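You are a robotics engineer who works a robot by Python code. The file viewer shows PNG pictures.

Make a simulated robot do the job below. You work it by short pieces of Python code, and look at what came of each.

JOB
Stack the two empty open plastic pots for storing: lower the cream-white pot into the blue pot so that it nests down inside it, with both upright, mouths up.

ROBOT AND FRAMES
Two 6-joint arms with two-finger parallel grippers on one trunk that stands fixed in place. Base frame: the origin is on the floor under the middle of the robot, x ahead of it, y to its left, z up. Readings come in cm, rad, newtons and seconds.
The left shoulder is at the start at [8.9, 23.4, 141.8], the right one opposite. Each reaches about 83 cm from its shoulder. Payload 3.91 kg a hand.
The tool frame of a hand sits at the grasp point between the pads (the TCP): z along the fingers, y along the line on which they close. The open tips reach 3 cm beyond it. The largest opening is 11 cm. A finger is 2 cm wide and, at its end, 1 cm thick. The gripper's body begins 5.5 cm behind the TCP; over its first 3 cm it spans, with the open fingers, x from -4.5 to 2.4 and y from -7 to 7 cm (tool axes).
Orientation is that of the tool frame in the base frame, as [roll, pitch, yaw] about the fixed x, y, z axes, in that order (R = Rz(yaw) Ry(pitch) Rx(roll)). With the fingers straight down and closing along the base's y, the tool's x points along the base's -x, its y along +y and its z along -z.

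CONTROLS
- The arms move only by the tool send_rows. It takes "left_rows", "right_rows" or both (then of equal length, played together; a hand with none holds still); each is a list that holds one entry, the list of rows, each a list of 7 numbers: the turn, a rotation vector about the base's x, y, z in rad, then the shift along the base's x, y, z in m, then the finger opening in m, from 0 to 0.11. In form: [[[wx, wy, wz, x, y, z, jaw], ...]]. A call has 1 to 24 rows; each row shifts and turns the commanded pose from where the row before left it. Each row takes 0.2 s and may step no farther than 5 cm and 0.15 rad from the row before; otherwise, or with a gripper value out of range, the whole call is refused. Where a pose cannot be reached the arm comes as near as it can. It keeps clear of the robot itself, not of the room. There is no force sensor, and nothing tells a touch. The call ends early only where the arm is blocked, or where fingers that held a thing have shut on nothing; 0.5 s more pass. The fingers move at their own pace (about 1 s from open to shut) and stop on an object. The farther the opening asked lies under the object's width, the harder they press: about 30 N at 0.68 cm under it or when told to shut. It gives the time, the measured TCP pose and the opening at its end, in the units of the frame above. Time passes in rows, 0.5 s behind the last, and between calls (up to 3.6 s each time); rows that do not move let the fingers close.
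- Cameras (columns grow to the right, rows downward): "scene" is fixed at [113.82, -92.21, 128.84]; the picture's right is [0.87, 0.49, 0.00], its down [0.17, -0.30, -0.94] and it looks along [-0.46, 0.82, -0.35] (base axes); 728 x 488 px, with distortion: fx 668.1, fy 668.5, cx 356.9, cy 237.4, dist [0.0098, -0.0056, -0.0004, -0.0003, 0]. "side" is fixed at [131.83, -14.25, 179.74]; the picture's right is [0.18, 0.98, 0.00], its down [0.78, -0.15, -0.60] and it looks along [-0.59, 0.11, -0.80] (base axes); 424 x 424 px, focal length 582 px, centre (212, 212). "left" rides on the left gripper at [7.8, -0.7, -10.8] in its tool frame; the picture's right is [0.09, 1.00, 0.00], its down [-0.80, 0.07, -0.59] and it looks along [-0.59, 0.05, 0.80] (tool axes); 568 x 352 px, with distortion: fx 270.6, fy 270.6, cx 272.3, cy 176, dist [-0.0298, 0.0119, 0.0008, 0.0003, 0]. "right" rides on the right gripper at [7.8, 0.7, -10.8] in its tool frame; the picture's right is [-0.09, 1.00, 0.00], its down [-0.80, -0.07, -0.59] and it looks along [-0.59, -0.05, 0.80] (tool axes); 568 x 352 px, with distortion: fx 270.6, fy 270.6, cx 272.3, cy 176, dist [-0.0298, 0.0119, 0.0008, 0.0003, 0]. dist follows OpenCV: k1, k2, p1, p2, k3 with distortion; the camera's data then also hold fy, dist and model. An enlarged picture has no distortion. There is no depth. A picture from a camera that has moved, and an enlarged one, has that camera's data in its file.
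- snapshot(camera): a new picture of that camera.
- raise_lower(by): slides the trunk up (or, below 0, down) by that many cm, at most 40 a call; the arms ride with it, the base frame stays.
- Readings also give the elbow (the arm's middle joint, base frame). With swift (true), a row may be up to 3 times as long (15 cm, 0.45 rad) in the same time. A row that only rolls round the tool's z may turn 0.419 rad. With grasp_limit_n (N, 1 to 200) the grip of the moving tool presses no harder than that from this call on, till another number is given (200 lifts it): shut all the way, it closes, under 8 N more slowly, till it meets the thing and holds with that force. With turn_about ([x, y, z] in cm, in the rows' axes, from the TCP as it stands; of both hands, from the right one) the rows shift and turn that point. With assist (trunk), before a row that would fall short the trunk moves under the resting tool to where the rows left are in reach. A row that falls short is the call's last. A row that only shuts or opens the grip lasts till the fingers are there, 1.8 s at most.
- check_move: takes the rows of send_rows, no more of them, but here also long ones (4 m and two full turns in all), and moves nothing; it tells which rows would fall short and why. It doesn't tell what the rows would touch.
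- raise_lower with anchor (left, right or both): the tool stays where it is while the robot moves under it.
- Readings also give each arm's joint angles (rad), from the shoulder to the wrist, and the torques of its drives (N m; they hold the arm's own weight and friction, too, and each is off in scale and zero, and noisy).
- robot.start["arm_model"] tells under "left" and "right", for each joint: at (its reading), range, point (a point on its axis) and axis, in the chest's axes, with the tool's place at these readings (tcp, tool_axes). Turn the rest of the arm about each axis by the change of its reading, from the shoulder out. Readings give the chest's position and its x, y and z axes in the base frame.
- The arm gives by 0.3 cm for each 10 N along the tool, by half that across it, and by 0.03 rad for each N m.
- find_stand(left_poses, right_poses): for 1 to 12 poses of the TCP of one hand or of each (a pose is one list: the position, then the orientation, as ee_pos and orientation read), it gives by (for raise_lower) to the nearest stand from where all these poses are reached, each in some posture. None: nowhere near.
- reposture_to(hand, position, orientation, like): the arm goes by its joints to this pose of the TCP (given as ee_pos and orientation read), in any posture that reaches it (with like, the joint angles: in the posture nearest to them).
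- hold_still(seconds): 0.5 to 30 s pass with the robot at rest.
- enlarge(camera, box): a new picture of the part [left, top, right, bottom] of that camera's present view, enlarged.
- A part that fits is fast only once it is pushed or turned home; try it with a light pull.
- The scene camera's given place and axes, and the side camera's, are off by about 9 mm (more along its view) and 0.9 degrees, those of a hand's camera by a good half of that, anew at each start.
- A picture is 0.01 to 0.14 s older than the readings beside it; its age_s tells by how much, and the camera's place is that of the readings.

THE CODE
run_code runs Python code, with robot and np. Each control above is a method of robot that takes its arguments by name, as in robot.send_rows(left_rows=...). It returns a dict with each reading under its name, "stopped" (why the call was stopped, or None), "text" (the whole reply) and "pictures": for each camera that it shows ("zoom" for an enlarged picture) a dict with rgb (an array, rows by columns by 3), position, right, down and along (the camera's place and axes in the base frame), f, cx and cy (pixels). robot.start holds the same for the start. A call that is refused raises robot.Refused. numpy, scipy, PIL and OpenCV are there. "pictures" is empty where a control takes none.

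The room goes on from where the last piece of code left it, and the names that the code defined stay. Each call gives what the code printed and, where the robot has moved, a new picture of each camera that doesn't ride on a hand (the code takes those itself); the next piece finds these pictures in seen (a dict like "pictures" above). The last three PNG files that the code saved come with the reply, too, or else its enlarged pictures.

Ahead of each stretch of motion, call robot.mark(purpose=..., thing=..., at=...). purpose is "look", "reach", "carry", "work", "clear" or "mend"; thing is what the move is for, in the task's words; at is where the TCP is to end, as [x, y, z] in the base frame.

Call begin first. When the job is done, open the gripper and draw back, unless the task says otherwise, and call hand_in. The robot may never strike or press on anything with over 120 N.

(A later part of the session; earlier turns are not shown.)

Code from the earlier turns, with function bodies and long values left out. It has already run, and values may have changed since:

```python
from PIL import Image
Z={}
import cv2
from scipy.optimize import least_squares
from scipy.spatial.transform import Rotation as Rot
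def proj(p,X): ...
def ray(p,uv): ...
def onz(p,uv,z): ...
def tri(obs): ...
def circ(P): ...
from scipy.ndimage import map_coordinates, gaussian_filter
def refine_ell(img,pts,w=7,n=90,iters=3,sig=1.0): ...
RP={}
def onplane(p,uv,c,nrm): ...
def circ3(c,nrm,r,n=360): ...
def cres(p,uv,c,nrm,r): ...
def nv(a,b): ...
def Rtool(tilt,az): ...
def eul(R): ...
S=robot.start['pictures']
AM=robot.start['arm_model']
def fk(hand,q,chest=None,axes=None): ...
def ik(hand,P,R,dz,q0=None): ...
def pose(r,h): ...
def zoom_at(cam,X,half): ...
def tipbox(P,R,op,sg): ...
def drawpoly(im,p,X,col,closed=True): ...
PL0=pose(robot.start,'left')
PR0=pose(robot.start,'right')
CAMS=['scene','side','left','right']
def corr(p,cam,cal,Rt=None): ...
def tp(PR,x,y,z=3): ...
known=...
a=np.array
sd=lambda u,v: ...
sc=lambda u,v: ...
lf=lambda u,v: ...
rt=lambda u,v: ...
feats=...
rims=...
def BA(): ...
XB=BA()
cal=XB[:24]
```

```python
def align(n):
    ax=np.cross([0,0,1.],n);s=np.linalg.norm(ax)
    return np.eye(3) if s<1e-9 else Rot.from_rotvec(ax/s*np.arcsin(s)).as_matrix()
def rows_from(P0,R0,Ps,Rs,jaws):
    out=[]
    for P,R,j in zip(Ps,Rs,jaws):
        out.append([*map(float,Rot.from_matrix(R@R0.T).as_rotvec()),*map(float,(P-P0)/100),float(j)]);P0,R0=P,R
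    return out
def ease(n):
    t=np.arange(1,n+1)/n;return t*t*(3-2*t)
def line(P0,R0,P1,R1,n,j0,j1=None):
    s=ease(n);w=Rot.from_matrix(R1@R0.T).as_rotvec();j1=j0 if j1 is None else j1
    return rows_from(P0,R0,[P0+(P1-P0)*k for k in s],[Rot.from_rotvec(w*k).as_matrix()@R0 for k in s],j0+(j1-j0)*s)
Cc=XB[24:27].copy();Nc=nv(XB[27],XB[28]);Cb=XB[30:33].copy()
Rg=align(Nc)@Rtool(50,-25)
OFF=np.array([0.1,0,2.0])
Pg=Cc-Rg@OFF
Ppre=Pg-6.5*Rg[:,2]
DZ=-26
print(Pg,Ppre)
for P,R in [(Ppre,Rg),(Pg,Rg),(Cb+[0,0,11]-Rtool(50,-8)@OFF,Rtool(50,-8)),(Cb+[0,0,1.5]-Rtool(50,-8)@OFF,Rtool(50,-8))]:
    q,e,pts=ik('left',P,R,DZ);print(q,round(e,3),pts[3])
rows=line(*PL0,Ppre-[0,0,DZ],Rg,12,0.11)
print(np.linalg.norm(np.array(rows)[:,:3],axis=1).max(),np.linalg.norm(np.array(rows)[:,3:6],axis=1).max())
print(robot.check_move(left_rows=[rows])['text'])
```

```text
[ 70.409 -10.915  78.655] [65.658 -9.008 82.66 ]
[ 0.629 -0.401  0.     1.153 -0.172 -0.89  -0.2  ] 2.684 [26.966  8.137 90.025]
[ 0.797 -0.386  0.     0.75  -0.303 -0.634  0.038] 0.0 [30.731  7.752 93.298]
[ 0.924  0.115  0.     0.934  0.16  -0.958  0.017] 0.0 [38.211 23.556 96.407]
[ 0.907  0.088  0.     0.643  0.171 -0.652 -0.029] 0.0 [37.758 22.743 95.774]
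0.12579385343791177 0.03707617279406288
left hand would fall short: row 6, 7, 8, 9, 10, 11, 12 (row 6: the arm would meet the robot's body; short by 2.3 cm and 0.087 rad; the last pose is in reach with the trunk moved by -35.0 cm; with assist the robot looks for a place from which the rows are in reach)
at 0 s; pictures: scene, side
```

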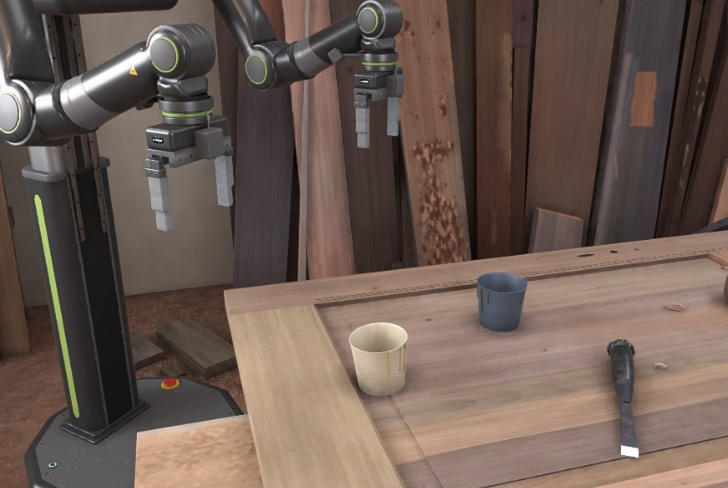

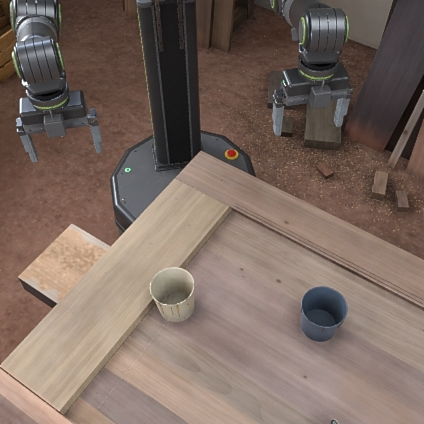

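```python
def chk(poses,dz,start=None):
    P0,R0=start or PL0
    rows=rows_from(P0,R0,[p-np.array([0,0,dz]) for p,_ in poses],[r for _,r in poses],[.11]*len(poses))
    return robot.check_move(left_rows=[rows])['text']
for dz in [-26,-30,-34]:
  for tilt in [50,60]:
    for az in [-25,-40,-55,-70]:
        R=align(Nc)@Rtool(tilt,az);P=Cc-R@OFF;Pp=P-5*R[:,2]
        o=[ik('left',p,R,dz) for p in (Pp,P)]
        print(dz,tilt,az,[(q[[0,1,3,4,5]].round(2).tolist(),round(float(e),2)) for q,e,_ in o],chk([(Pp,R),(P,R)],dz)[:130])
```

```text
-26 50 -25 [([0.66, -0.4, 1.07, -0.2, -0.83], 1.98), ([0.8, -0.39, 0.75, -0.3, -0.63], 0.0)] left hand would fall short: row 1, 2 (row 1: the arm would meet the robot's body; short by 17.1 cm and 0.576 rad; the last pose is
-26 50 -40 [([0.66, -0.34, 1.12, 0.08, -0.93], 0.0), ([0.82, -0.31, 0.74, 0.14, -0.69], 0.0)] left hand would fall short: row 1, 2 (row 1: the arm would meet the robot's body; short by 12.6 cm and 0.471 rad; another posture 
-26 50 -55 [([0.76, -0.23, 1.0, 0.41, -1.02], 0.0), ([0.92, -0.23, 0.59, 0.52, -0.76], 0.0)] every row is in reach
-26 50 -70 [([0.92, -0.14, 0.73, 0.7, -1.09], 0.0), ([1.17, -0.16, 0.12, 0.95, -0.77], 0.55)] left hand would fall short: row 2 (row 2: the arm is stretched; short by 0.4 cm and 0.0 rad; the last pose is in reach with the tr
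-26 60 -25 [([0.55, -0.4, 1.11, -0.11, -0.59], 2.19), ([0.71, -0.39, 0.79, -0.31, -0.42], 0.0)] left hand would fall short: row 1, 2 (row 1: the arm would meet the robot's body; short by 18.3 cm and 0.716 rad; the last pose is
-26 60 -40 [([0.56, -0.33, 1.15, 0.25, -0.74], 0.0), ([0.74, -0.3, 0.78, 0.34, -0.52], 0.0)] left hand would fall short: row 1, 2 (row 1: the arm would meet the robot's body; short by 14.0 cm and 0.628 rad; the last pose is
-26 60 -55 [([0.67, -0.21, 1.02, 0.63, -0.88], 0.0), ([0.85, -0.22, 0.62, 0.79, -0.66], 0.0)] every row is in reach
-26 60 -70 [([0.86, -0.1, 0.72, 0.94, -1.0], 0.0), ([1.12, -0.14, 0.12, 1.24, -0.77], 0.65)] left hand would fall short: row 2 (row 2: the arm is stretched; short by 0.5 cm and 0.0 rad; the last pose is in reach with the tr
-30 50 -25 [([0.69, -0.4, 1.16, -0.18, -0.96], 2.45), ([0.79, -0.4, 0.89, -0.28, -0.77], 0.04)] left hand would fall short: row 1, 2 (row 1: the arm would meet the robot's body; short by 17.3 cm and 0.559 rad; the last pose is
-30 50 -40 [([0.69, -0.35, 1.21, 0.06, -1.04], 0.0), ([0.82, -0.32, 0.89, 0.1, -0.83], 0.0)] left hand would fall short: row 1, 2 (row 1: the arm would meet the robot's body; short by 12.2 cm and 0.454 rad; the last pose is
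-30 50 -55 [([0.78, -0.23, 1.1, 0.39, -1.13], 0.0), ([0.9, -0.24, 0.77, 0.44, -0.9], 0.0)] every row is in reach
-30 50 -70 [([0.92, -0.13, 0.86, 0.67, -1.19], 0.0), ([1.08, -0.16, 0.45, 0.77, -0.95], 0.0)] every row is in reach
-30 60 -25 [([0.58, -0.4, 1.21, -0.09, -0.72], 2.91), ([0.7, -0.4, 0.93, -0.25, -0.55], 0.41)] left hand would fall short: row 1, 2 (row 1: the arm would meet the robot's body; short by 18.3 cm and 0.716 rad; the last pose is
-30 60 -40 [([0.58, -0.35, 1.26, 0.2, -0.86], 0.0), ([0.73, -0.32, 0.94, 0.25, -0.65], 0.0)] left hand would fall short: row 1, 2 (row 1: the arm would meet the robot's body; short by 13.9 cm and 0.611 rad; the last pose is
-30 60 -55 [([0.69, -0.21, 1.13, 0.57, -0.98], 0.0), ([0.83, -0.22, 0.8, 0.65, -0.78], 0.0)] every row is in reach
-30 60 -70 [([0.85, -0.1, 0.86, 0.88, -1.09], 0.0), ([1.02, -0.14, 0.46, 1.01, -0.89], 0.0)] every row is in reach
-34 50 -25 [([0.74, -0.4, 1.24, -0.17, -1.08], 2.65), ([0.82, -0.4, 0.99, -0.24, -0.89], 0.47)] left hand would fall short: row 1, 2 (row 1: the arm would meet the robot's body; short by 17.6 cm and 0.541 rad; the last pose is
-34 50 -40 [([0.73, -0.36, 1.28, 0.05, -1.15], 0.0), ([0.84, -0.33, 0.99, 0.09, -0.95], 0.0)] left hand would fall short: row 1, 2 (row 1: the arm would meet the robot's body; short by 11.8 cm and 0.419 rad; the last pose is
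-34 50 -55 [([0.82, -0.23, 1.17, 0.37, -1.22], 0.0), ([0.91, -0.24, 0.88, 0.4, -1.02], 0.0)] every row is in reach
-34 50 -70 [([0.95, -0.13, 0.95, 0.65, -1.27], 0.0), ([1.05, -0.16, 0.63, 0.69, -1.07], 0.0)] every row is in reach
-34 60 -25 [([0.62, -0.4, 1.29, -0.08, -0.85], 3.36), ([0.73, -0.4, 1.03, -0.2, -0.67], 1.03)] left hand would fall short: row 1, 2 (row 1: the arm would meet the robot's body; short by 18.8 cm and 0.698 rad; the last pose is
-34 60 -40 [([0.61, -0.36, 1.34, 0.17, -0.97], 0.0), ([0.74, -0.33, 1.05, 0.2, -0.77], 0.0)] left hand would fall short: row 1, 2 (row 1: the arm would meet the robot's body; short by 13.9 cm and 0.559 rad; the last pose is
-34 60 -55 [([0.72, -0.21, 1.22, 0.53, -1.08], 0.0), ([0.83, -0.23, 0.93, 0.57, -0.89], 0.0)] every row is in reach
-34 60 -70 [([0.87, -0.1, 0.97, 0.84, -1.17], 0.0), ([0.99, -0.14, 0.67, 0.9, -1.0], 0.0)] every row is in reach
at 0 s; pictures: scene, side
```

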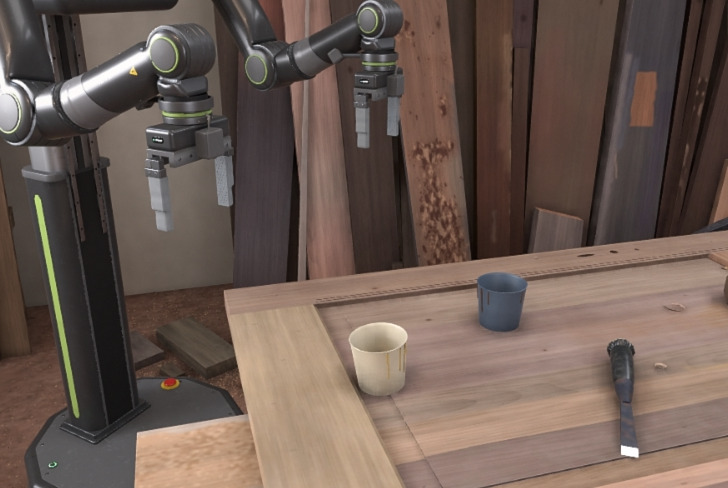

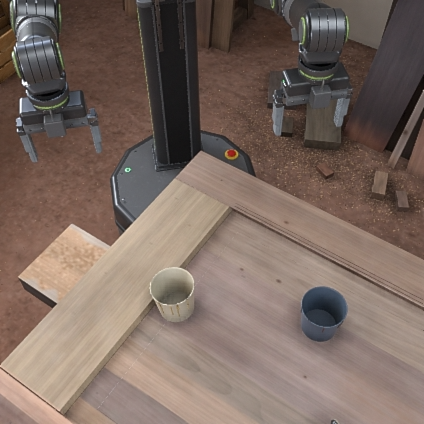

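```python
DZ=-26
for az in [-52,-55,-58,-61,-64]:
    Rg=align(Nc)@Rtool(50,az);Pg=Cc-Rg@OFF;Ppre=Pg-6*Rg[:,2]
    Ru=Rtool(50,az+4);Rb=Rtool(50,-12)
    way=[(Ppre,Rg),(Pg,Rg),(Pg+[0,0,4],Rg),(Cc+[1,2,9]-Ru@OFF,Ru),(Cb+[0,0,10.5]-Rb@OFF,Rb),(Cb+[0,0,1.2]-Rb@OFF,Rb),(Cb+[0,0,5]-Rb@OFF-10*Rb[:,2],Rb)]
    print(az,chk(way,DZ)[:200])
    print([ik('left',p,r,DZ)[0][[1,3]].round(2).tolist() for p,r in way])
    print(robot.check_move(left_rows=[line(*PL0,Ppre-[0,0,DZ],Rg,14,0.11)])['text'][:200])
```

```text
-52 every row is in reach
[[-0.25, 1.09], [-0.25, 0.64], [-0.26, 0.8], [-0.22, 0.93], [0.13, 0.91], [0.11, 0.61], [0.14, 1.39]]
every row is in reach
-55 every row is in reach
[[-0.23, 1.06], [-0.23, 0.59], [-0.24, 0.77], [-0.2, 0.9], [0.13, 0.91], [0.11, 0.61], [0.14, 1.39]]
every row is in reach
-58 every row is in reach
[[-0.21, 1.02], [-0.22, 0.54], [-0.22, 0.72], [-0.18, 0.86], [0.13, 0.91], [0.11, 0.61], [0.14, 1.39]]
every row is in reach
-61 every row is in reach
[[-0.19, 0.98], [-0.2, 0.46], [-0.21, 0.67], [-0.17, 0.82], [0.13, 0.91], [0.11, 0.61], [0.14, 1.39]]
every row is in reach
-64 every row is in reach
[[-0.17, 0.92], [-0.19, 0.36], [-0.19, 0.62], [-0.15, 0.78], [0.13, 0.91], [0.11, 0.61], [0.14, 1.39]]
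every row is in reach
at 0 s; pictures: scene, side
```

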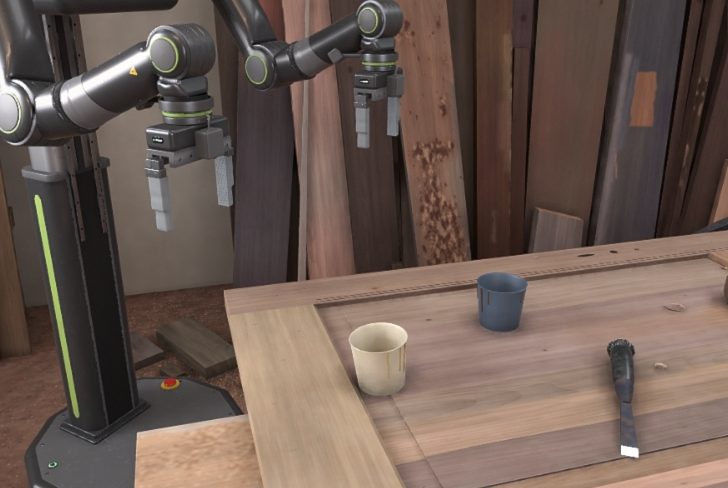

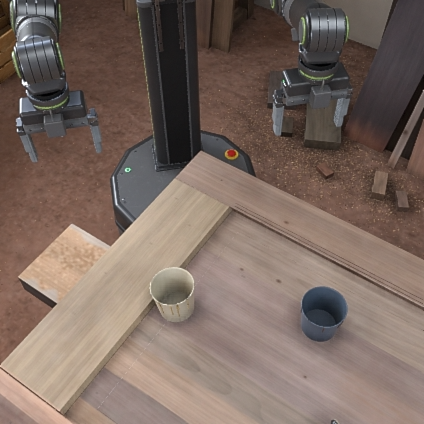

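```python
AZ=-55
Rg=align(Nc)@Rtool(50,AZ);Pg=Cc-Rg@OFF;Ppre=Pg-6*Rg[:,2]
rows=line(*PL0,Ppre-[0,0,DZ],Rg,14,0.11)
robot.mark(purpose='reach',thing='cream-white pot',at=Ppre.round(1).tolist())
r1=robot.send_rows(left_rows=[rows]);print(r1['text'])
P,R=pose(r1,'left')
if r1['stopped'] is None and np.linalg.norm(P-(Ppre-[0,0,DZ]))<1 and r1['right_ee_pos'][2]>100.5:
    for cam in ['scene','side']: Z['left1'+cam]=zoom_at(cam,P,55)
    PL1=(P,R);H1=robot.snapshot(camera='left')['pictures']['left']
    r2=robot.raise_lower(by=DZ);print(r2['text'])
    PL2=pose(r2,'left');H2=robot.snapshot(camera='left')['pictures']['left']
    im=H2['rgb'].copy();Image.fromarray(im).resize((1136,704),Image.LANCZOS).save('h2.png')
    for cam in ['scene','side']:
        z=zoom_at(cam,(PL2[0]+Cc)/2,60);Z['left2'+cam]=z;im=z['rgb'].copy();q=corr(z,cam,cal)
        for sg in (1,-1): drawpoly(im,q,tipbox(*PL2,11,sg),(255,0,0))
        drawpoly(im,q,circ3(Cc,Nc,4.5),(0,255,0))
        Image.fromarray(im).save(cam+'2.png')
```

```text
t: 4.0
left_ee_pos: [67.95, -6.49, 108.69]
left_orientation: [3.03, 0.865, 2.096]
left_opening: 10.98
left_joint angles: [0.709, -0.234, 0.0, 1.117, 0.398, -1.094, -0.787]
left_joint torques: [17.24, -2.41, 0.99, 4.03, 0.38, 0.92, -0.09]
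left_elbow: [30.54, 13.1, 116.42]
right_ee_pos: [51.74, -27.36, 101.48]
right_orientation: [3.14, -0.003, 3.141]
right_opening: 11.0
right_joint angles: [0.398, 0.209, 0.0, 1.604, 0.232, -1.984, 0.112]
right_joint torques: [14.08, 3.36, -0.01, 3.85, 0.06, 0.25, -0.02]
right_elbow: [23.71, -30.09, 110.81]
left joints allow a turn about the tool's z of: [2.094, -3.665]
trunk travel left (down, up): [-91.0, 3.0]
chest position: [0.58, -0.16, 141.48]
chest axes: [[1.0, 0.0, -0.0043], [0.0, 1.0, 0.0011], [0.0043, -0.0011, 1.0]]
t: 7.5
left_ee_pos: [67.81, -6.75, 82.68]
left_orientation: [3.03, 0.865, 2.096]
left_opening: 10.98
left_joint angles: [0.714, -0.234, 0.0, 1.115, 0.396, -1.094, -0.784]
left_joint torques: [16.52, -2.37, 0.94, 4.54, 0.36, 0.98, -0.1]
left_elbow: [31.09, 13.06, 90.39]
right_ee_pos: [51.67, -27.32, 75.48]
right_orientation: [3.14, -0.003, 3.141]
right_opening: 11.0
right_joint angles: [0.4, 0.211, 0.0, 1.604, 0.234, -1.986, 0.112]
right_joint torques: [14.06, 3.69, -0.21, 3.79, 0.09, 0.27, 0.04]
right_elbow: [24.16, -30.12, 84.75]
trunk travel left (down, up): [-65.0, 29.0]
chest position: [0.5, -0.21, 115.41]
chest axes: [[1.0, 0.0, -0.0047], [0.0, 1.0, 0.0012], [0.0047, -0.0012, 1.0]]
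at 7 s; pictures: scene, side, h2.png, scene2.png, side2.png
```

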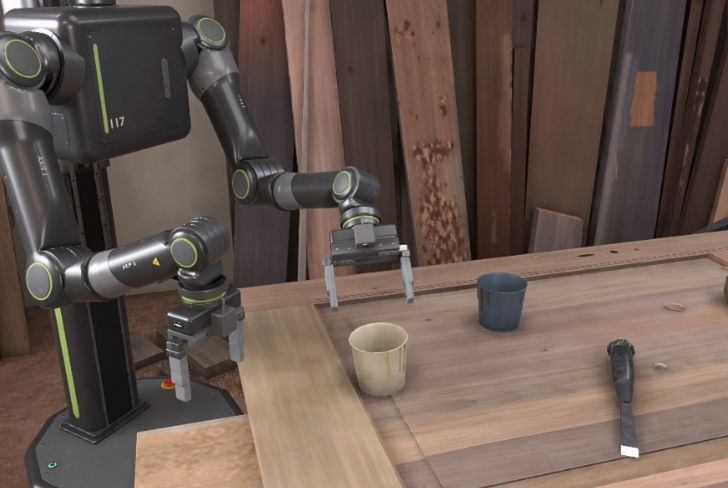

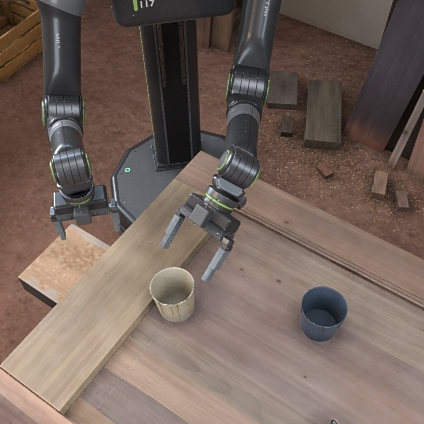

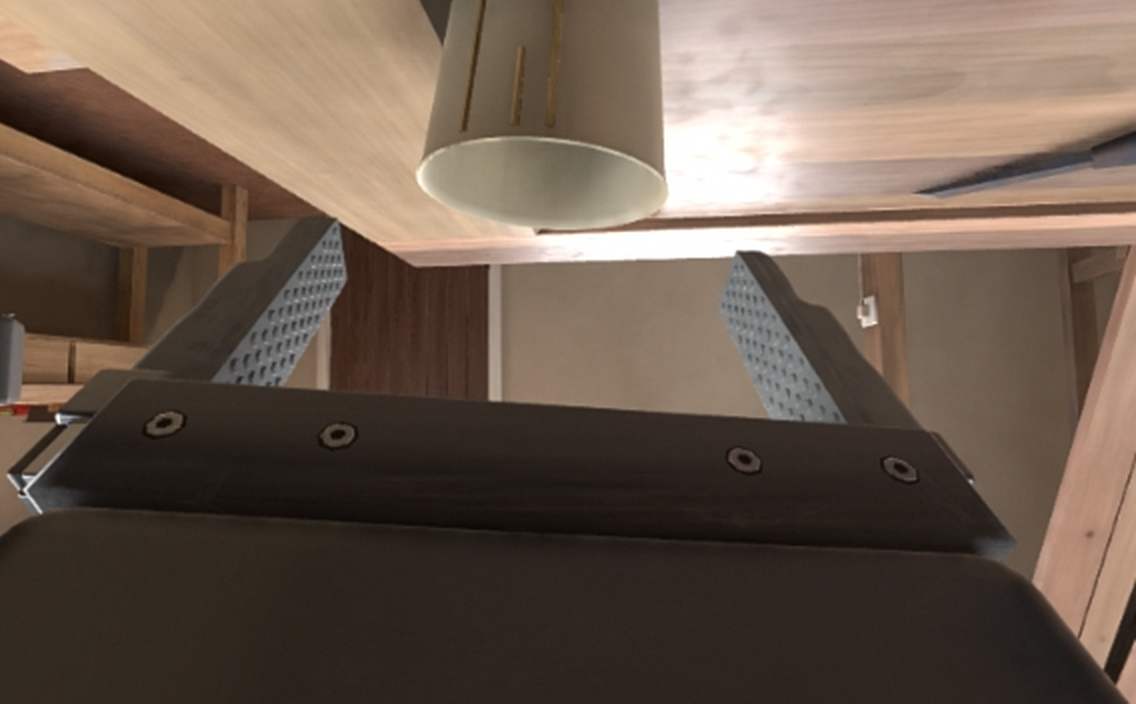

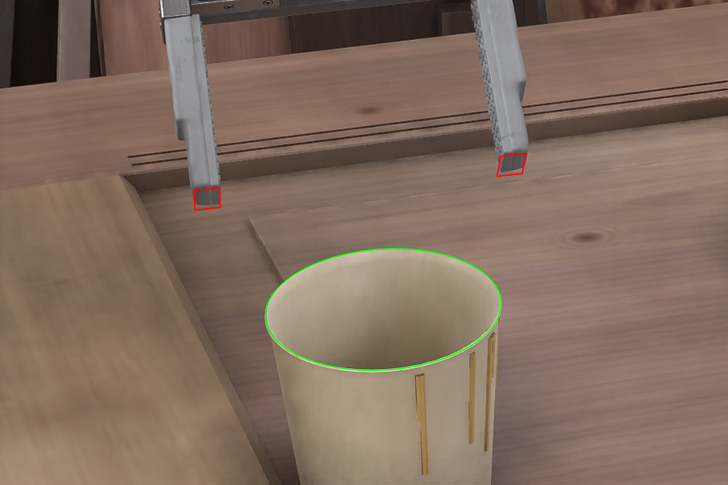

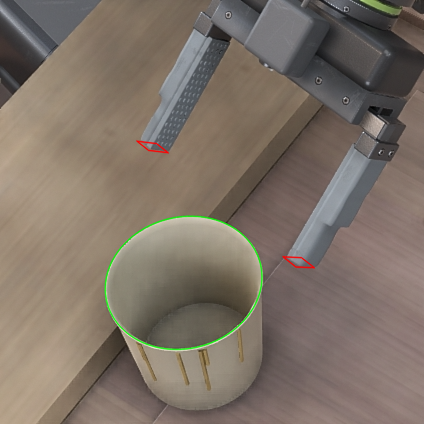

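```python
hp=refine_ell(H2['rgb'],a([(417,177),(440,149),(520,136),(600,146),(650,168),(668,195),(640,221),(570,229),(480,219),(435,200)])/2,w=2,sig=.6,n=40)
rims['c'].append(('left',H2,PL2[1],hp+.5,.6))
known+= [('scene',Z['left2scene'],None,(220,205),tp(PL2,1,-5.5),1.5),('scene',Z['left2scene'],None,(498,173),tp(PL2,1,5.5),1.5),
('side',Z['left2side'],None,(167,151),tp(PL2,1,-5.5),1.5),('side',Z['left2side'],None,(285,254),tp(PL2,-1,5.5),1.5)]
XB=BA();cal=XB[:24]
Cc=XB[24:27].copy();Nc=nv(XB[27],XB[28]);Cb=XB[30:33].copy()
print('rim centre in tool',PL2[1].T@(Cc-PL2[0]),PL2[1].T@Nc)
im=H2['rgb'].copy();q=corr(H2,'left',cal,PL2[1]);drawpoly(im,q,circ3(Cc,Nc,XB[29]),(0,255,0))
for sg in (1,-1): drawpoly(im,q,tipbox(*PL2,11,sg),(255,0,0))
Image.fromarray(im).resize((1136,704),Image.LANCZOS).save('h2.png')
```

```text
cal [[-0.013 -0.007 -0.007 -0.603 -0.17   0.104]
 [-0.013  0.006 -0.006  0.408  0.621  0.099]
 [ 0.01  -0.003 -0.001 -0.772  0.444 -0.038]
 [-0.007  0.001  0.006  0.12  -0.088 -0.019]]
cream [ 71.902 -11.69   77.488  -0.067  -0.044   4.504] blue [82.406 17.07  77.461 -0.001  0.003  4.488]
{'A': array([65.97 ,  4.302, 69.353]), 'B': array([70.558, 11.569, 69.244]), 'C': array([56.036, 17.114, 70.205]), 'P': array([55.87 ,  5.768, 69.051]), 'D': array([92.534, 11.047, 69.389]), 'corner': array([29.587,  1.817, 69.975]), 'inner': array([49.003,  5.585, 69.695])}
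rms 0.9376538029273689
[-0.3 -0.5 -0.2 -0.2  0.8 -0.2  1.6 -0.4  0.9 -0.1 -0.6 -0.1 -0.3  0.1  0.9  0.2  1.7  0.   0.4  0.   0.1 -0.   0.2  1.7 -1.1  0.5 -1.6  1.3 -0.  -1.2  0.4
  1.  -0.  -1.3 -0.5  1.7  0.3  1.2 -0.6  1.8  2.5  0.5  0.5  1.1]
rim centre in tool [-0.152  0.146  8.25 ] [-0.762 -0.008 -0.648]
at 7 s; pictures: h2.png
```

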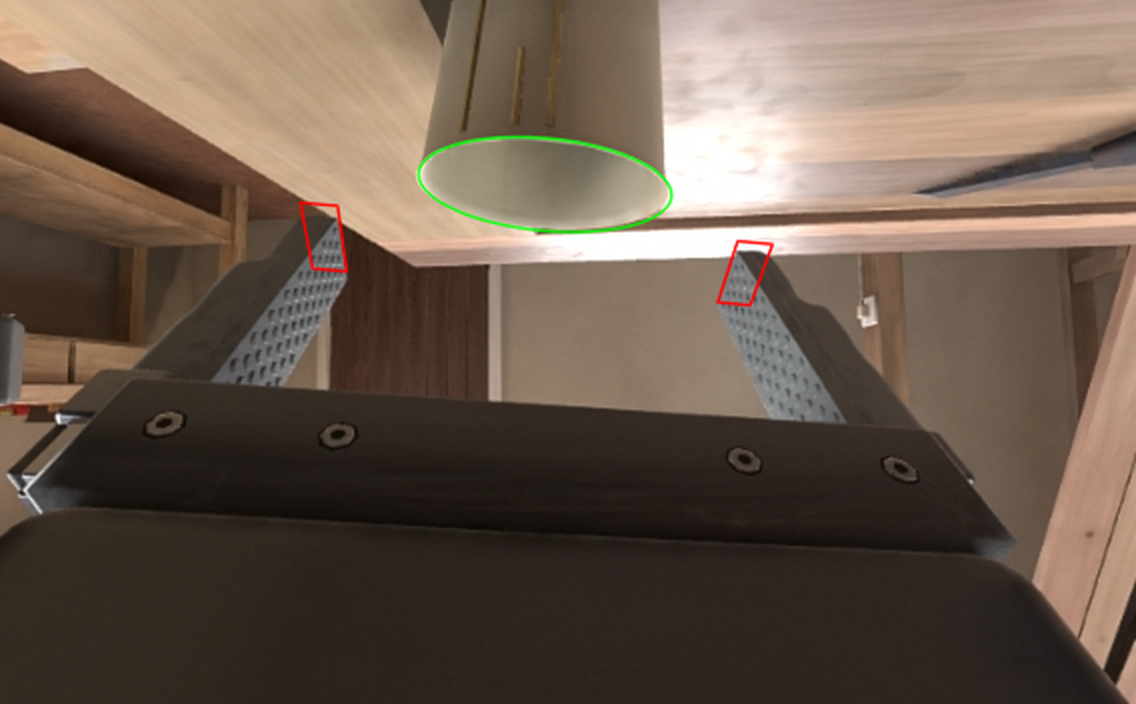

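```python
OFF=np.array([0.1,0,1.9])
Rg=align(Nc)@Rtool(50,AZ);Pg=Cc-Rg@OFF
rows=line(*PL2,Pg,Rg,7,0.11)
print(robot.check_move(left_rows=[rows])['text'])
robot.mark(purpose='reach',thing='cream-white pot',at=Pg.round(1).tolist())
r3=robot.send_rows(left_rows=[rows]);PL3=pose(r3,'left');print(r3['stopped'],PL3[0],Pg,r3['right_ee_pos'],r3['chest position'])
def look(tag,r,X,half=45,circles=()):
    PR=pose(r,'left');H=robot.snapshot(camera='left')['pictures']['left'];Z[tag+'left']=H
    Image.fromarray(H['rgb']).resize((1136,704),Image.LANCZOS).save('h.png')
    for cam in ['scene','side']:
        z=zoom_at(cam,X,half);Z[tag+cam]=z;im=z['rgb'].copy();q=corr(z,cam,cal)
        for c in circles: drawpoly(im,q,circ3(*c),(0,255,0))
        Image.fromarray(im).save(cam+'.png')
look('3',r3,Cc)
```

```text
every row is in reach
None [ 71.06 -10.38  78.79] [ 71.018 -10.608  78.779] [51.67, -27.31, 75.44] [0.55, -0.13, 115.53]
at 9 s; pictures: scene, side, h.png, scene.png, side.png
```

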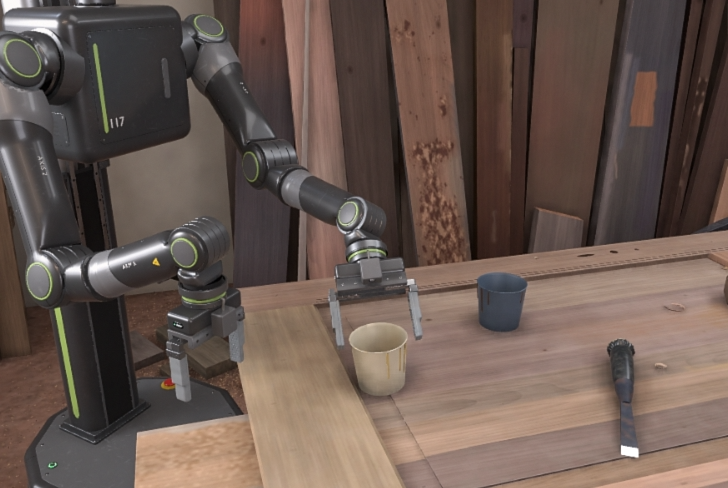

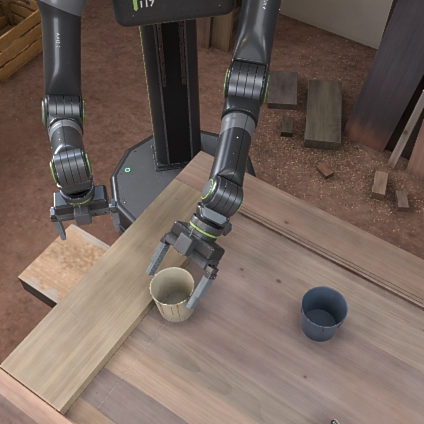

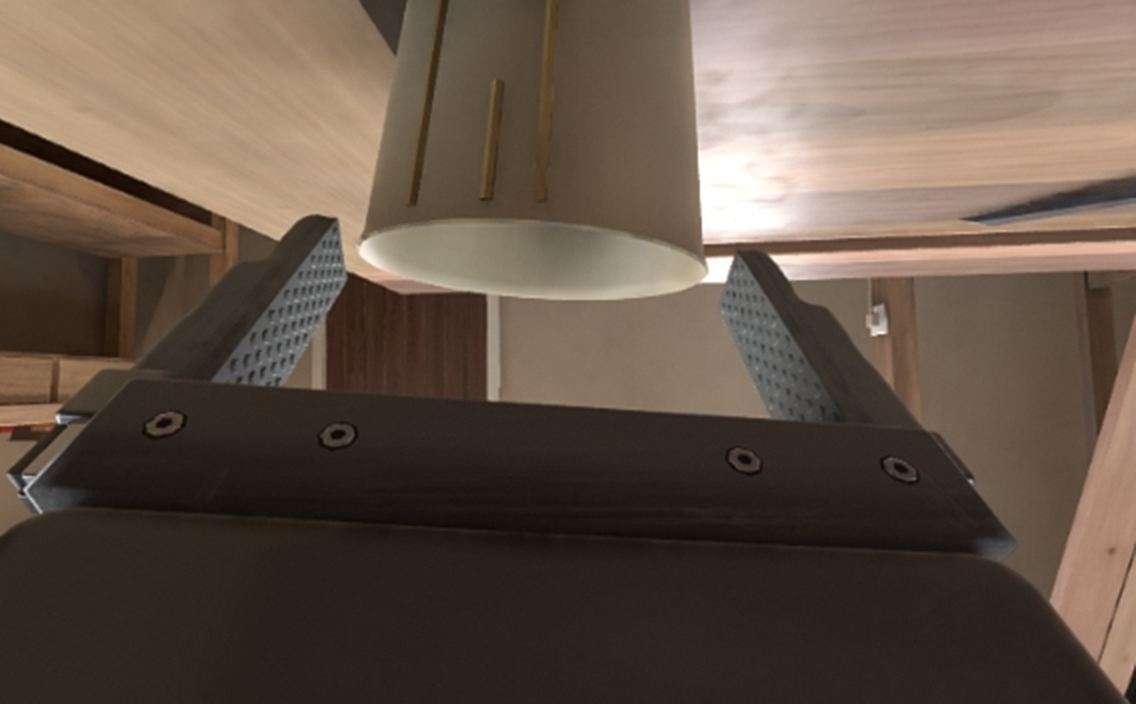

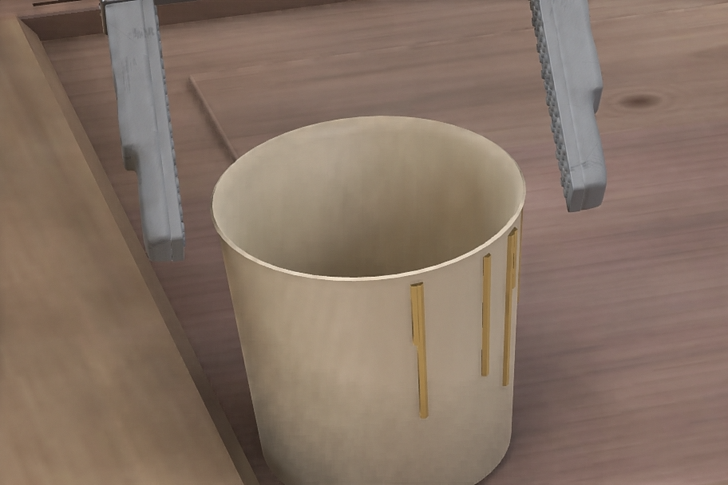

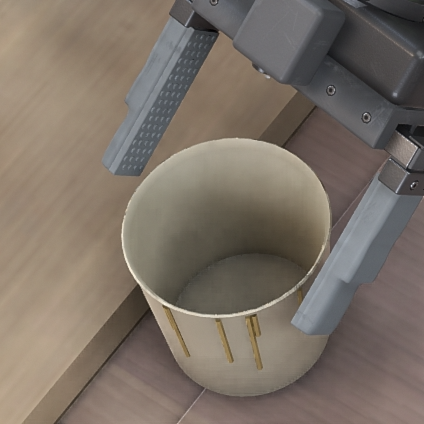

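```python
r4=robot.send_rows(left_rows=[[[0,0,0,0,0,0,0.0]]],grasp_limit_n=10);print(r4['text'])
PL4=pose(r4,'left')
look('4',r4,Cc-[0,0,2],50)
```

```text
t: 11.1
left_ee_pos: [71.09, -10.39, 78.8]
left_orientation: [3.011, 0.87, 2.08]
left_opening: 9.01
left_joint angles: [0.899, -0.237, 0.0, 0.648, 0.497, -0.78, -0.874]
left_joint torques: [19.17, -0.71, 1.01, 4.69, 0.35, 0.85, -0.02]
left_elbow: [34.58, 11.89, 94.92]
right_ee_pos: [51.71, -27.3, 75.44]
right_orientation: [3.14, -0.003, 3.141]
right_opening: 11.0
right_joint angles: [0.4, 0.209, 0.0, 1.6, 0.232, -1.984, 0.112]
right_joint torques: [13.37, 3.68, -0.02, 4.01, 0.11, 0.26, -0.02]
right_elbow: [23.94, -29.87, 84.91]
left joints allow a turn about the tool's z of: [2.094, -3.84]
trunk travel left (down, up): [-65.0, 29.0]
chest position: [0.55, -0.14, 115.53]
chest axes: [[1.0, 0.0, -0.0047], [0.0, 1.0, 0.0013], [0.0047, -0.0013, 1.0]]
at 11 s; pictures: scene, side, h.png, scene.png, side.png
```

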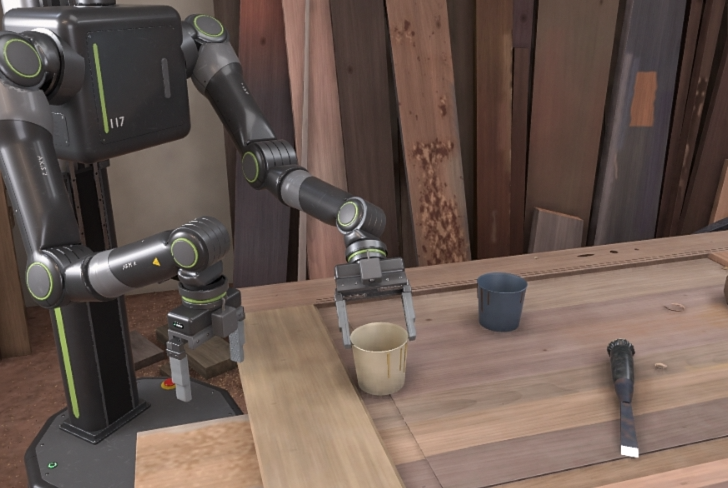

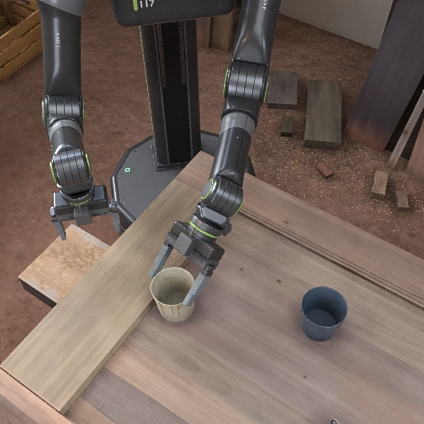

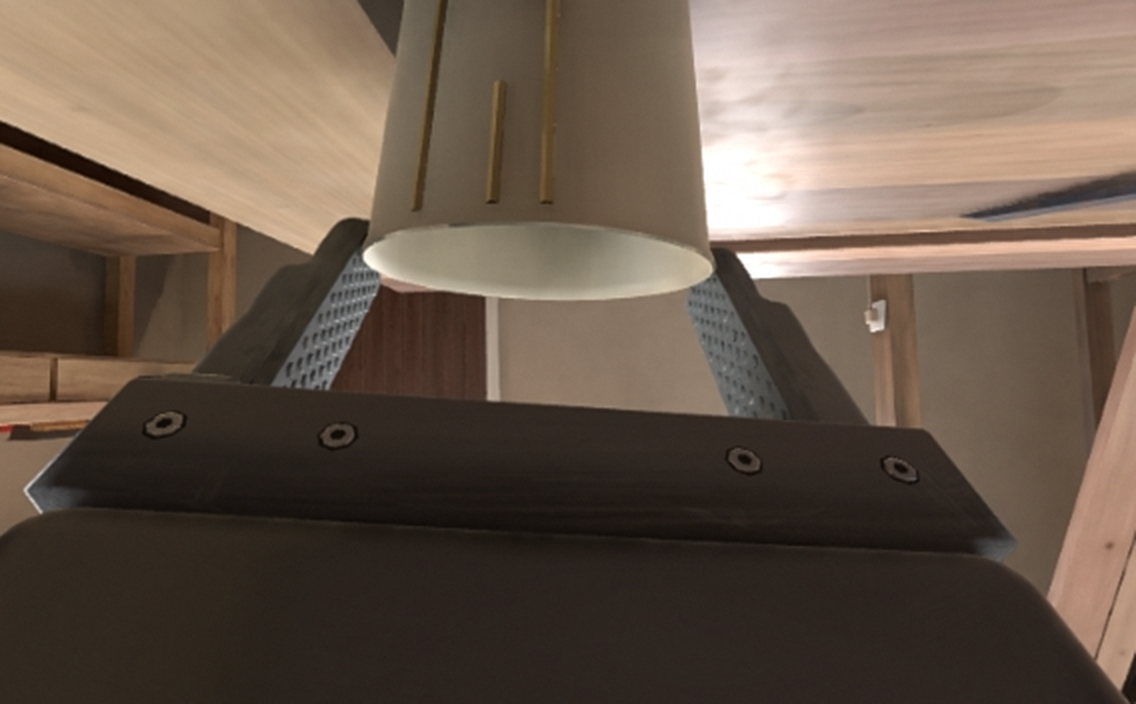

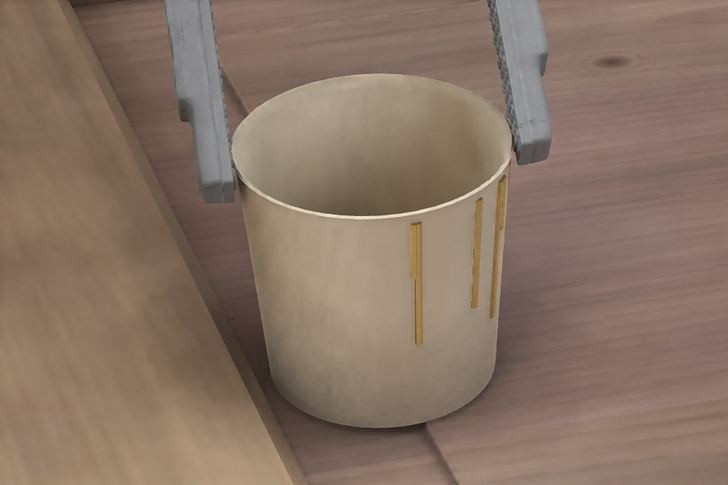

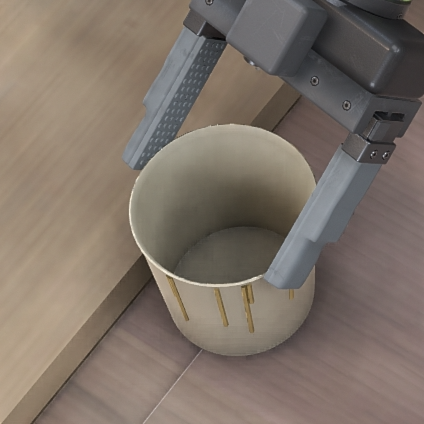

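```python
RR,RB,HH=4.48,3.77,8.25
def edge_search(img,Q,N,w,sig=.9):
    im=gaussian_filter(img.astype(float),(sig,sig,0));s=np.arange(-w,w+.01,.25);out=[]
    Hh,W=im.shape[:2]
    for p,nn in zip(Q,N):
        q=p+s[:,None]*nn
        if q.min()<1 or q[:,0].max()>W-2 or q[:,1].max()>Hh-2: continue
        v=np.stack([map_coordinates(im[...,c],[q[:,1],q[:,0]],order=1) for c in range(3)],1)
        g=np.linalg.norm(np.gradient(v,axis=0),axis=1);i=np.argmax(g)
        if 0<i<len(s)-1 and g[i]>.8: out.append(q[i])
    return np.array(out).reshape(-1,2)
def circ_pts(p,c,n,r,near=False,m=60):
    X=circ3(c,n,r,m);Q=proj(p,X);T=np.roll(Q,-1,0)-np.roll(Q,1,0);N=np.c_[T[:,1],-T[:,0]];N/=np.linalg.norm(N,axis=1)[:,None]
    if near:
        v=p['position']-c;v=v-n*(v@n);v/=np.linalg.norm(v);k=((X-c)@v)/r>.25;Q,N=Q[k],N[k]
    return Q,N
def fitpot(pics,c,n,usebase=True,ws=(10,6,4,3)):
    x=np.r_[c,n[0]/n[2],n[1]/n[2]]
    for w in ws:
        c,n=x[:3],nv(x[3],x[4]);obs=[]
        for p in pics:
            obs.append((p,edge_search(p['rgb'],*circ_pts(p,c,n,RR),w),0,RR))
            if usebase: obs.append((p,edge_search(p['rgb'],*circ_pts(p,c-HH*n,n,RB,True),w),HH,RB))
        def f(x):
            n=nv(x[3],x[4]);return np.concatenate([cres(p,uv,x[:3]-h*n,n,r) for p,uv,h,r in obs if len(uv)])
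        s=least_squares(f,x,loss='cauchy',x_scale=[1,1,1,.1,.1]);x=s.x
    return x[:3],nv(x[3],x[4]),np.median(np.abs(s.fun))
def fx(tag): return [corr(Z[tag+c],c,cal) for c in ['scene','side']]
def show(pics,circles,name):
    o=[]
    for p in pics:
        im=p['rgb'].copy()
        for c in circles: drawpoly(im,p,circ3(*c),(0,255,0))
        cc=np.zeros((490,im.shape[1],3),np.uint8);cc[:im.shape[0]]=im[:490];o.append(cc)
    Image.fromarray(np.hstack(o)).save(name)
pb=[corr(Z['sc_b'],'scene',cal),corr(Z['si_b'],'side',cal)]
cb,nb,e=fitpot(pb,Cb,nv(0,0));print('blue',cb,nb,e);show(pb,[(cb,nb,RR),(cb-HH*nb,nb,RB)],'fb.png')
c3,n3,e=fitpot([corr(Z['sc_c'],'scene',cal),corr(Z['si_c'],'side',cal)],Cc,Nc);print('cream before',c3,n3,e)
c4,n4,e=fitpot(fx('4'),Cc,Nc);print('cream',c4,n4,e);show(fx('4'),[(c4,n4,RR),(c4-HH*n4,n4,RB)],'fc.png')
off=PL4[1].T@(c4-PL4[0]);print(off,PL4[1].T@n4)
# carry path of the rim centre
n=24;s=ease(n)
Cend=cb+[0,0,HH+2.0]
B=[c4,c4+[0,0,14],Cend+[-3.5,-9,2.5],Cend]
u=np.linspace(0,1,500)[:,None]
curve=(1-u)**3*B[0]+3*u*(1-u)**2*B[1]+3*u*u*(1-u)*B[2]+u**3*B[3]
L=np.r_[0,np.cumsum(np.linalg.norm(np.diff(curve,axis=0),axis=1))]
Cs=np.stack([np.interp(s*L[-1],L,curve[:,i]) for i in range(3)],1)
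wl=Rot.from_matrix(align(n4).T).as_rotvec()
sm=lambda t:(lambda t:t*t*(3-2*t))(np.clip(t,0,1))
Rs=[Rot.from_euler('z',40*sm((k-.1)/.9),degrees=True).as_matrix()@Rot.from_rotvec(wl*sm((k-.03)/.35)).as_matrix()@PL4[1] for k in s]
Ps=[c-R@off for c,R in zip(Cs,Rs)]
rows=rows_from(*PL4,Ps,Rs,[0.0]*n)
print(np.c_[Cs,np.linalg.norm(Cs[:,:2]-cb[:2],axis=1),Cs[:,2]-HH-cb[2]])
print(robot.check_move(left_rows=[rows])['text'])
```

```text
blue [82.406 17.072 77.465] [0.008 0.002 1.   ] 0.6966962727876305
cream before [ 71.868 -11.645  77.459] [-0.053 -0.048  0.997] 0.7014958498420392
cream [ 71.966 -11.52   77.542] [-0.039 -0.028  0.999] 0.7204698646126861
[ 0.05  -0.034  1.903] [-0.767  0.036 -0.641]
[[ 71.966 -11.518  77.729  30.437  -7.986]
 [ 71.972 -11.502  78.267  30.419  -7.448]
 [ 71.997 -11.431  79.121  30.344  -6.593]
 [ 72.063 -11.245  80.249  30.146  -5.465]
 [ 72.199 -10.861  81.589  29.74   -4.126]
 [ 72.437 -10.193  83.049  29.03   -2.666]
 [ 72.8    -9.173  84.505  27.948  -1.209]
 [ 73.29   -7.798  85.833  26.488   0.119]
 [ 73.89   -6.12   86.95   24.706   1.235]
 [ 74.57   -4.221  87.826  22.689   2.111]
 [ 75.304  -2.179  88.47   20.519   2.755]
 [ 76.068  -0.059  88.909  18.266   3.194]
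 [ 76.844   2.086  89.173  15.985   3.458]
 [ 77.616   4.211  89.29   13.724   3.575]
 [ 78.37    6.279  89.288  11.523   3.573]
 [ 79.094   8.252  89.191   9.421   3.477]
 [ 79.775  10.1    89.024   7.451   3.309]
 [ 80.403  11.792  88.807   5.647   3.092]
 [ 80.966  13.297  88.563   4.04    2.848]
 [ 81.453  14.587  88.314   2.661   2.599]
 [ 81.852  15.635  88.081   1.539   2.367]
 [ 82.152  16.416  87.89    0.703   2.175]
 [ 82.34   16.903  87.761   0.181   2.046]
 [ 82.406  17.072  87.715   0.      2.   ]]
every row is in reach
at 11 s; pictures: scene, side, fb.png, fc.png
```

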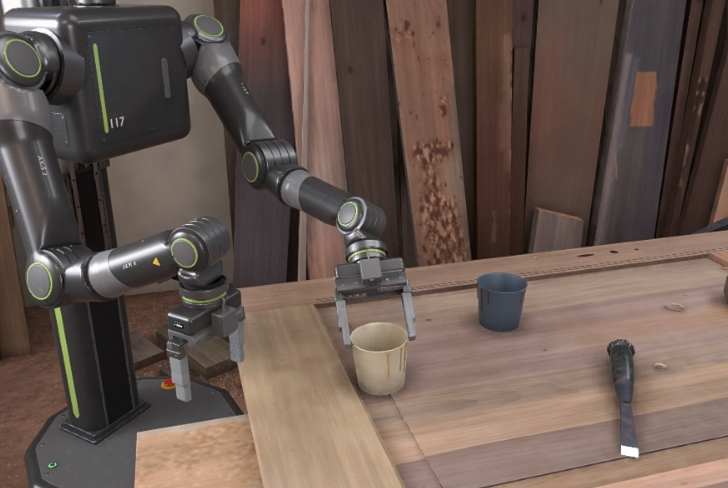

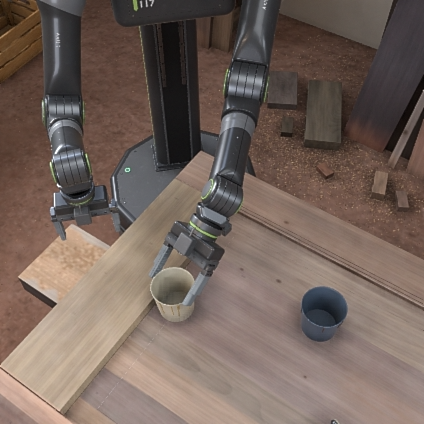

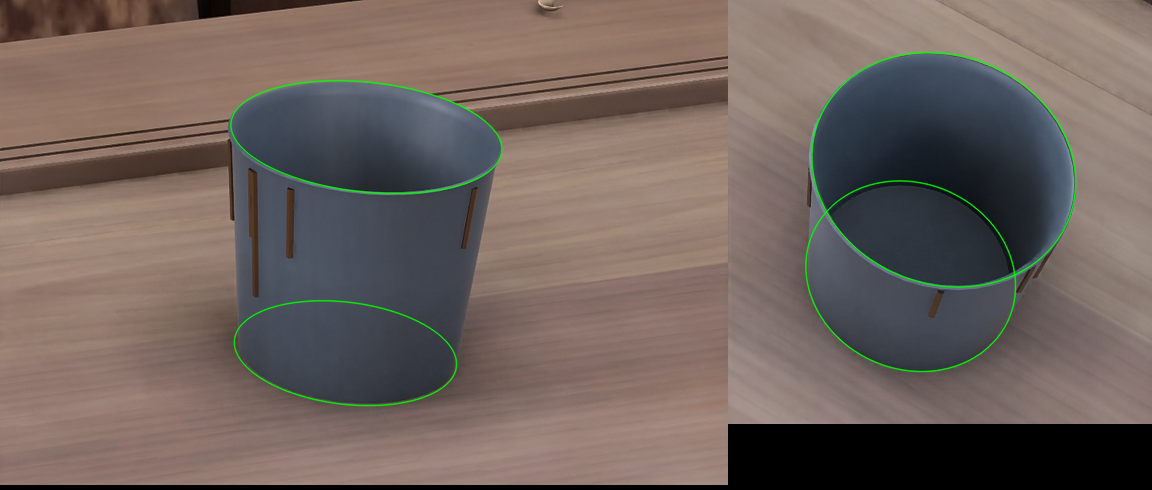

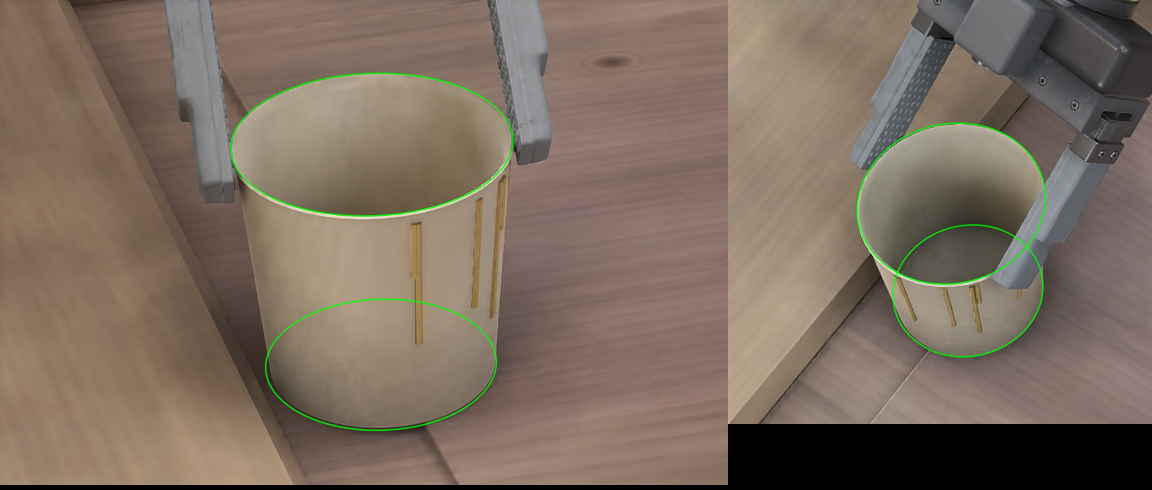

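```python
robot.mark(purpose='carry',thing='cream-white pot',at=Ps[-1].round(1).tolist())
r5=robot.send_rows(left_rows=[rows]);PL5=pose(r5,'left');print(r5['stopped'],PL5[0],Ps[-1],r5['left_opening'],r5['right_ee_pos'],r5['chest position'])
look('5',r5,cb+[0,0,3],72)
c5,n5,e=fitpot(fx('5'),PL5[0]+PL5[1]@off,nv(0,0));print('cream',c5,n5,e,'base',c5-HH*n5,'blue',cb)
print(PL5[1].T@(c5-PL5[0]),PL5[1].T@n5)
show(fx('5'),[(c5,n5,RR),(c5-HH*n5,n5,RB),(cb,nb,RR)],'scene.png')
import os;os.remove('side.png')
```

```text
None [81.15 17.41 88.97] [81.024 17.433 88.973] 9.0 [51.67, -27.41, 75.5] [0.61, -0.11, 115.58]
cream [82.304 16.973 87.762] [0.002 0.003 1.   ] 0.48989752800328545 base [82.287 16.95  79.512] blue [82.406 17.072 77.465]
[ 0.139 -0.169  1.713] [-0.769  0.04  -0.638]
at 17 s; pictures: scene, side, h.png, scene.png
```

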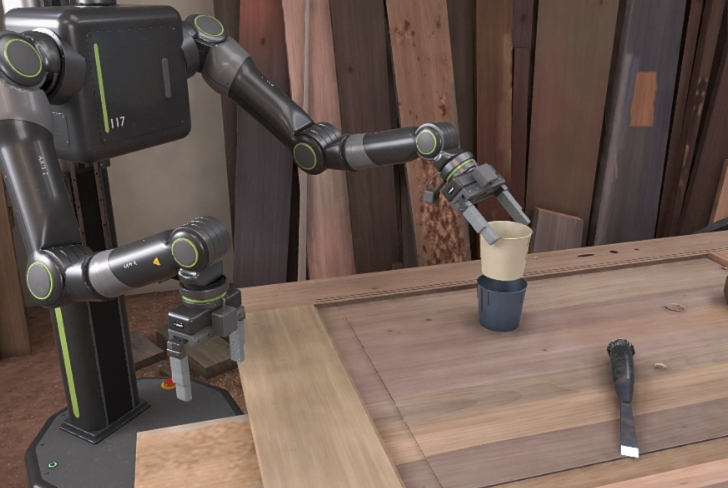

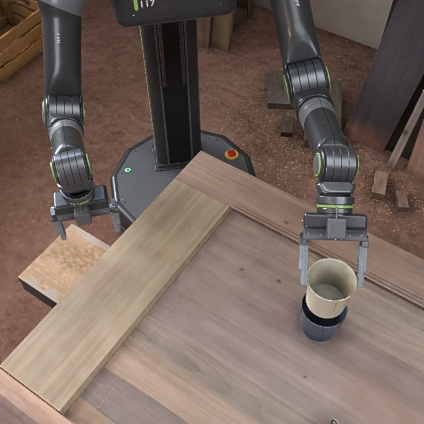

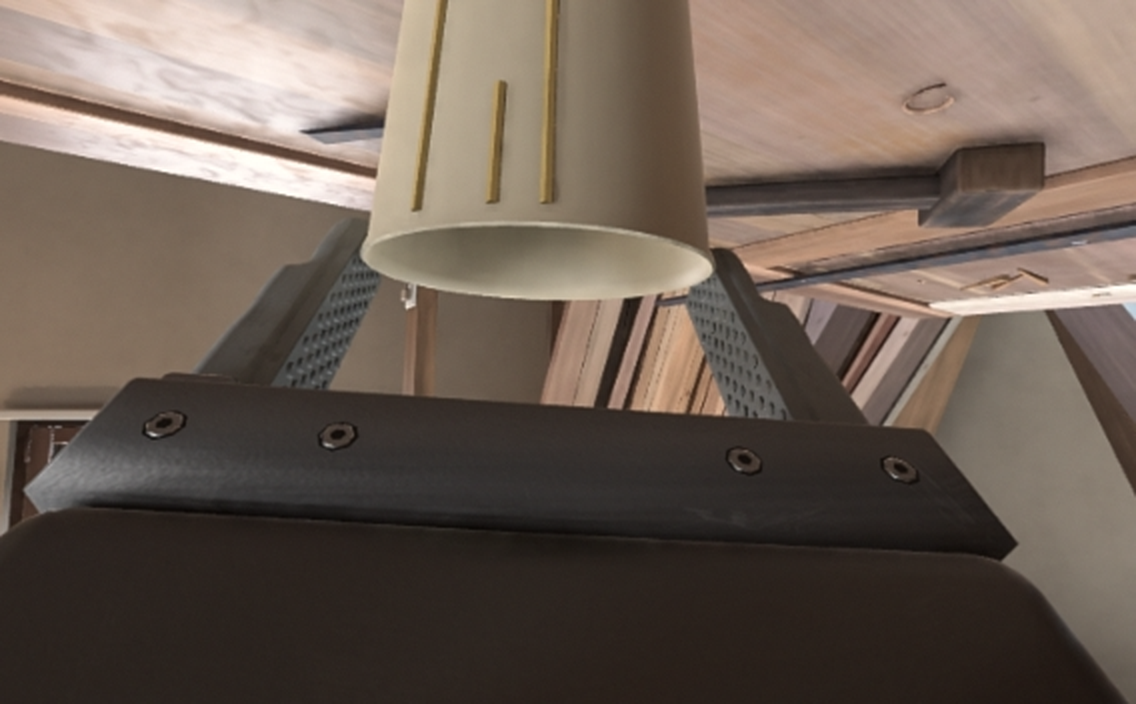

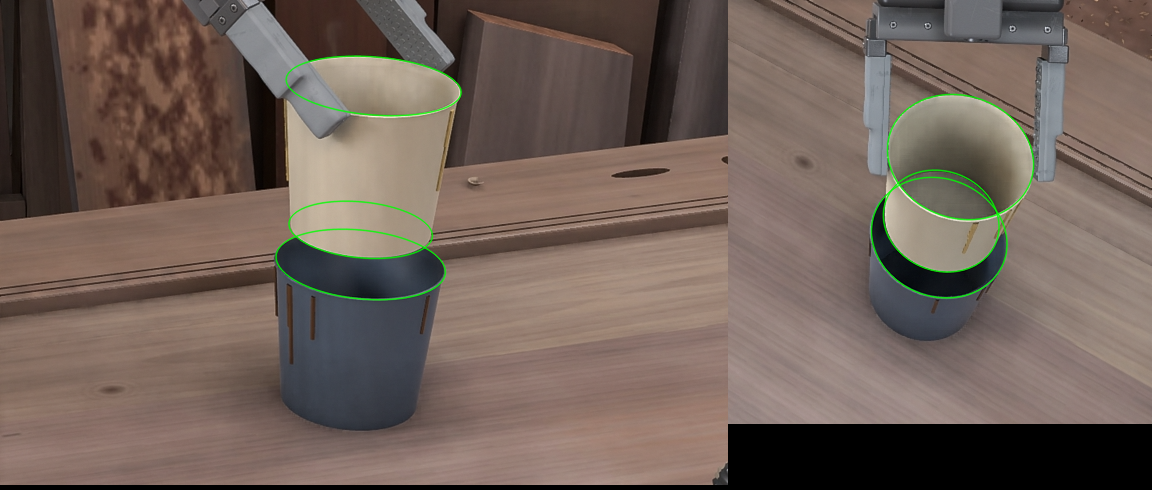

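```python
tgt=PL5[0]+(cb+[0,0,2.3]-c5)
rows=line(*PL5,tgt,PL5[1],12,0.0)
print(robot.check_move(left_rows=[rows])['text'])
robot.mark(purpose='carry',thing='cream-white pot',at=tgt.round(1).tolist())
r6=robot.send_rows(left_rows=[rows]);PL6=pose(r6,'left');print(r6['stopped'],PL6[0],tgt,r6['left_opening'],r6['left_joint torques'],r5['left_joint torques'])
look('6',r6,cb+[0,0,-2],48)
c6,n6,e=fitpot(fx('6'),c5+PL6[0]-PL5[0],nv(0,0),usebase=False);print('cream',c6,n6,e,'rel',c6-cb)
print(PL6[1].T@(c6-PL6[0]),PL6[1].T@n6)
show(fx('6'),[(c6,n6,RR),(cb,nb,RR),(cb-HH*nb,nb,RB)],'side.png')
```

```text
every row is in reach
None [81.12 17.38 81.6 ] [81.252 17.509 80.972] 9.04 [14.8, 2.85, 0.98, 0.6, 0.02, -0.37, 0.08] [21.26, 4.31, 0.9, 4.51, -0.01, 1.09, 0.03]
cream [82.157 17.101 80.748] [-0.009  0.003  1.   ] 0.33907988766989305 rel [-0.249  0.029  3.283]
[-0.014 -0.035  1.37 ] [-0.771  0.042 -0.636]
at 20 s; pictures: scene, side, h.png, scene.png, side.png
```

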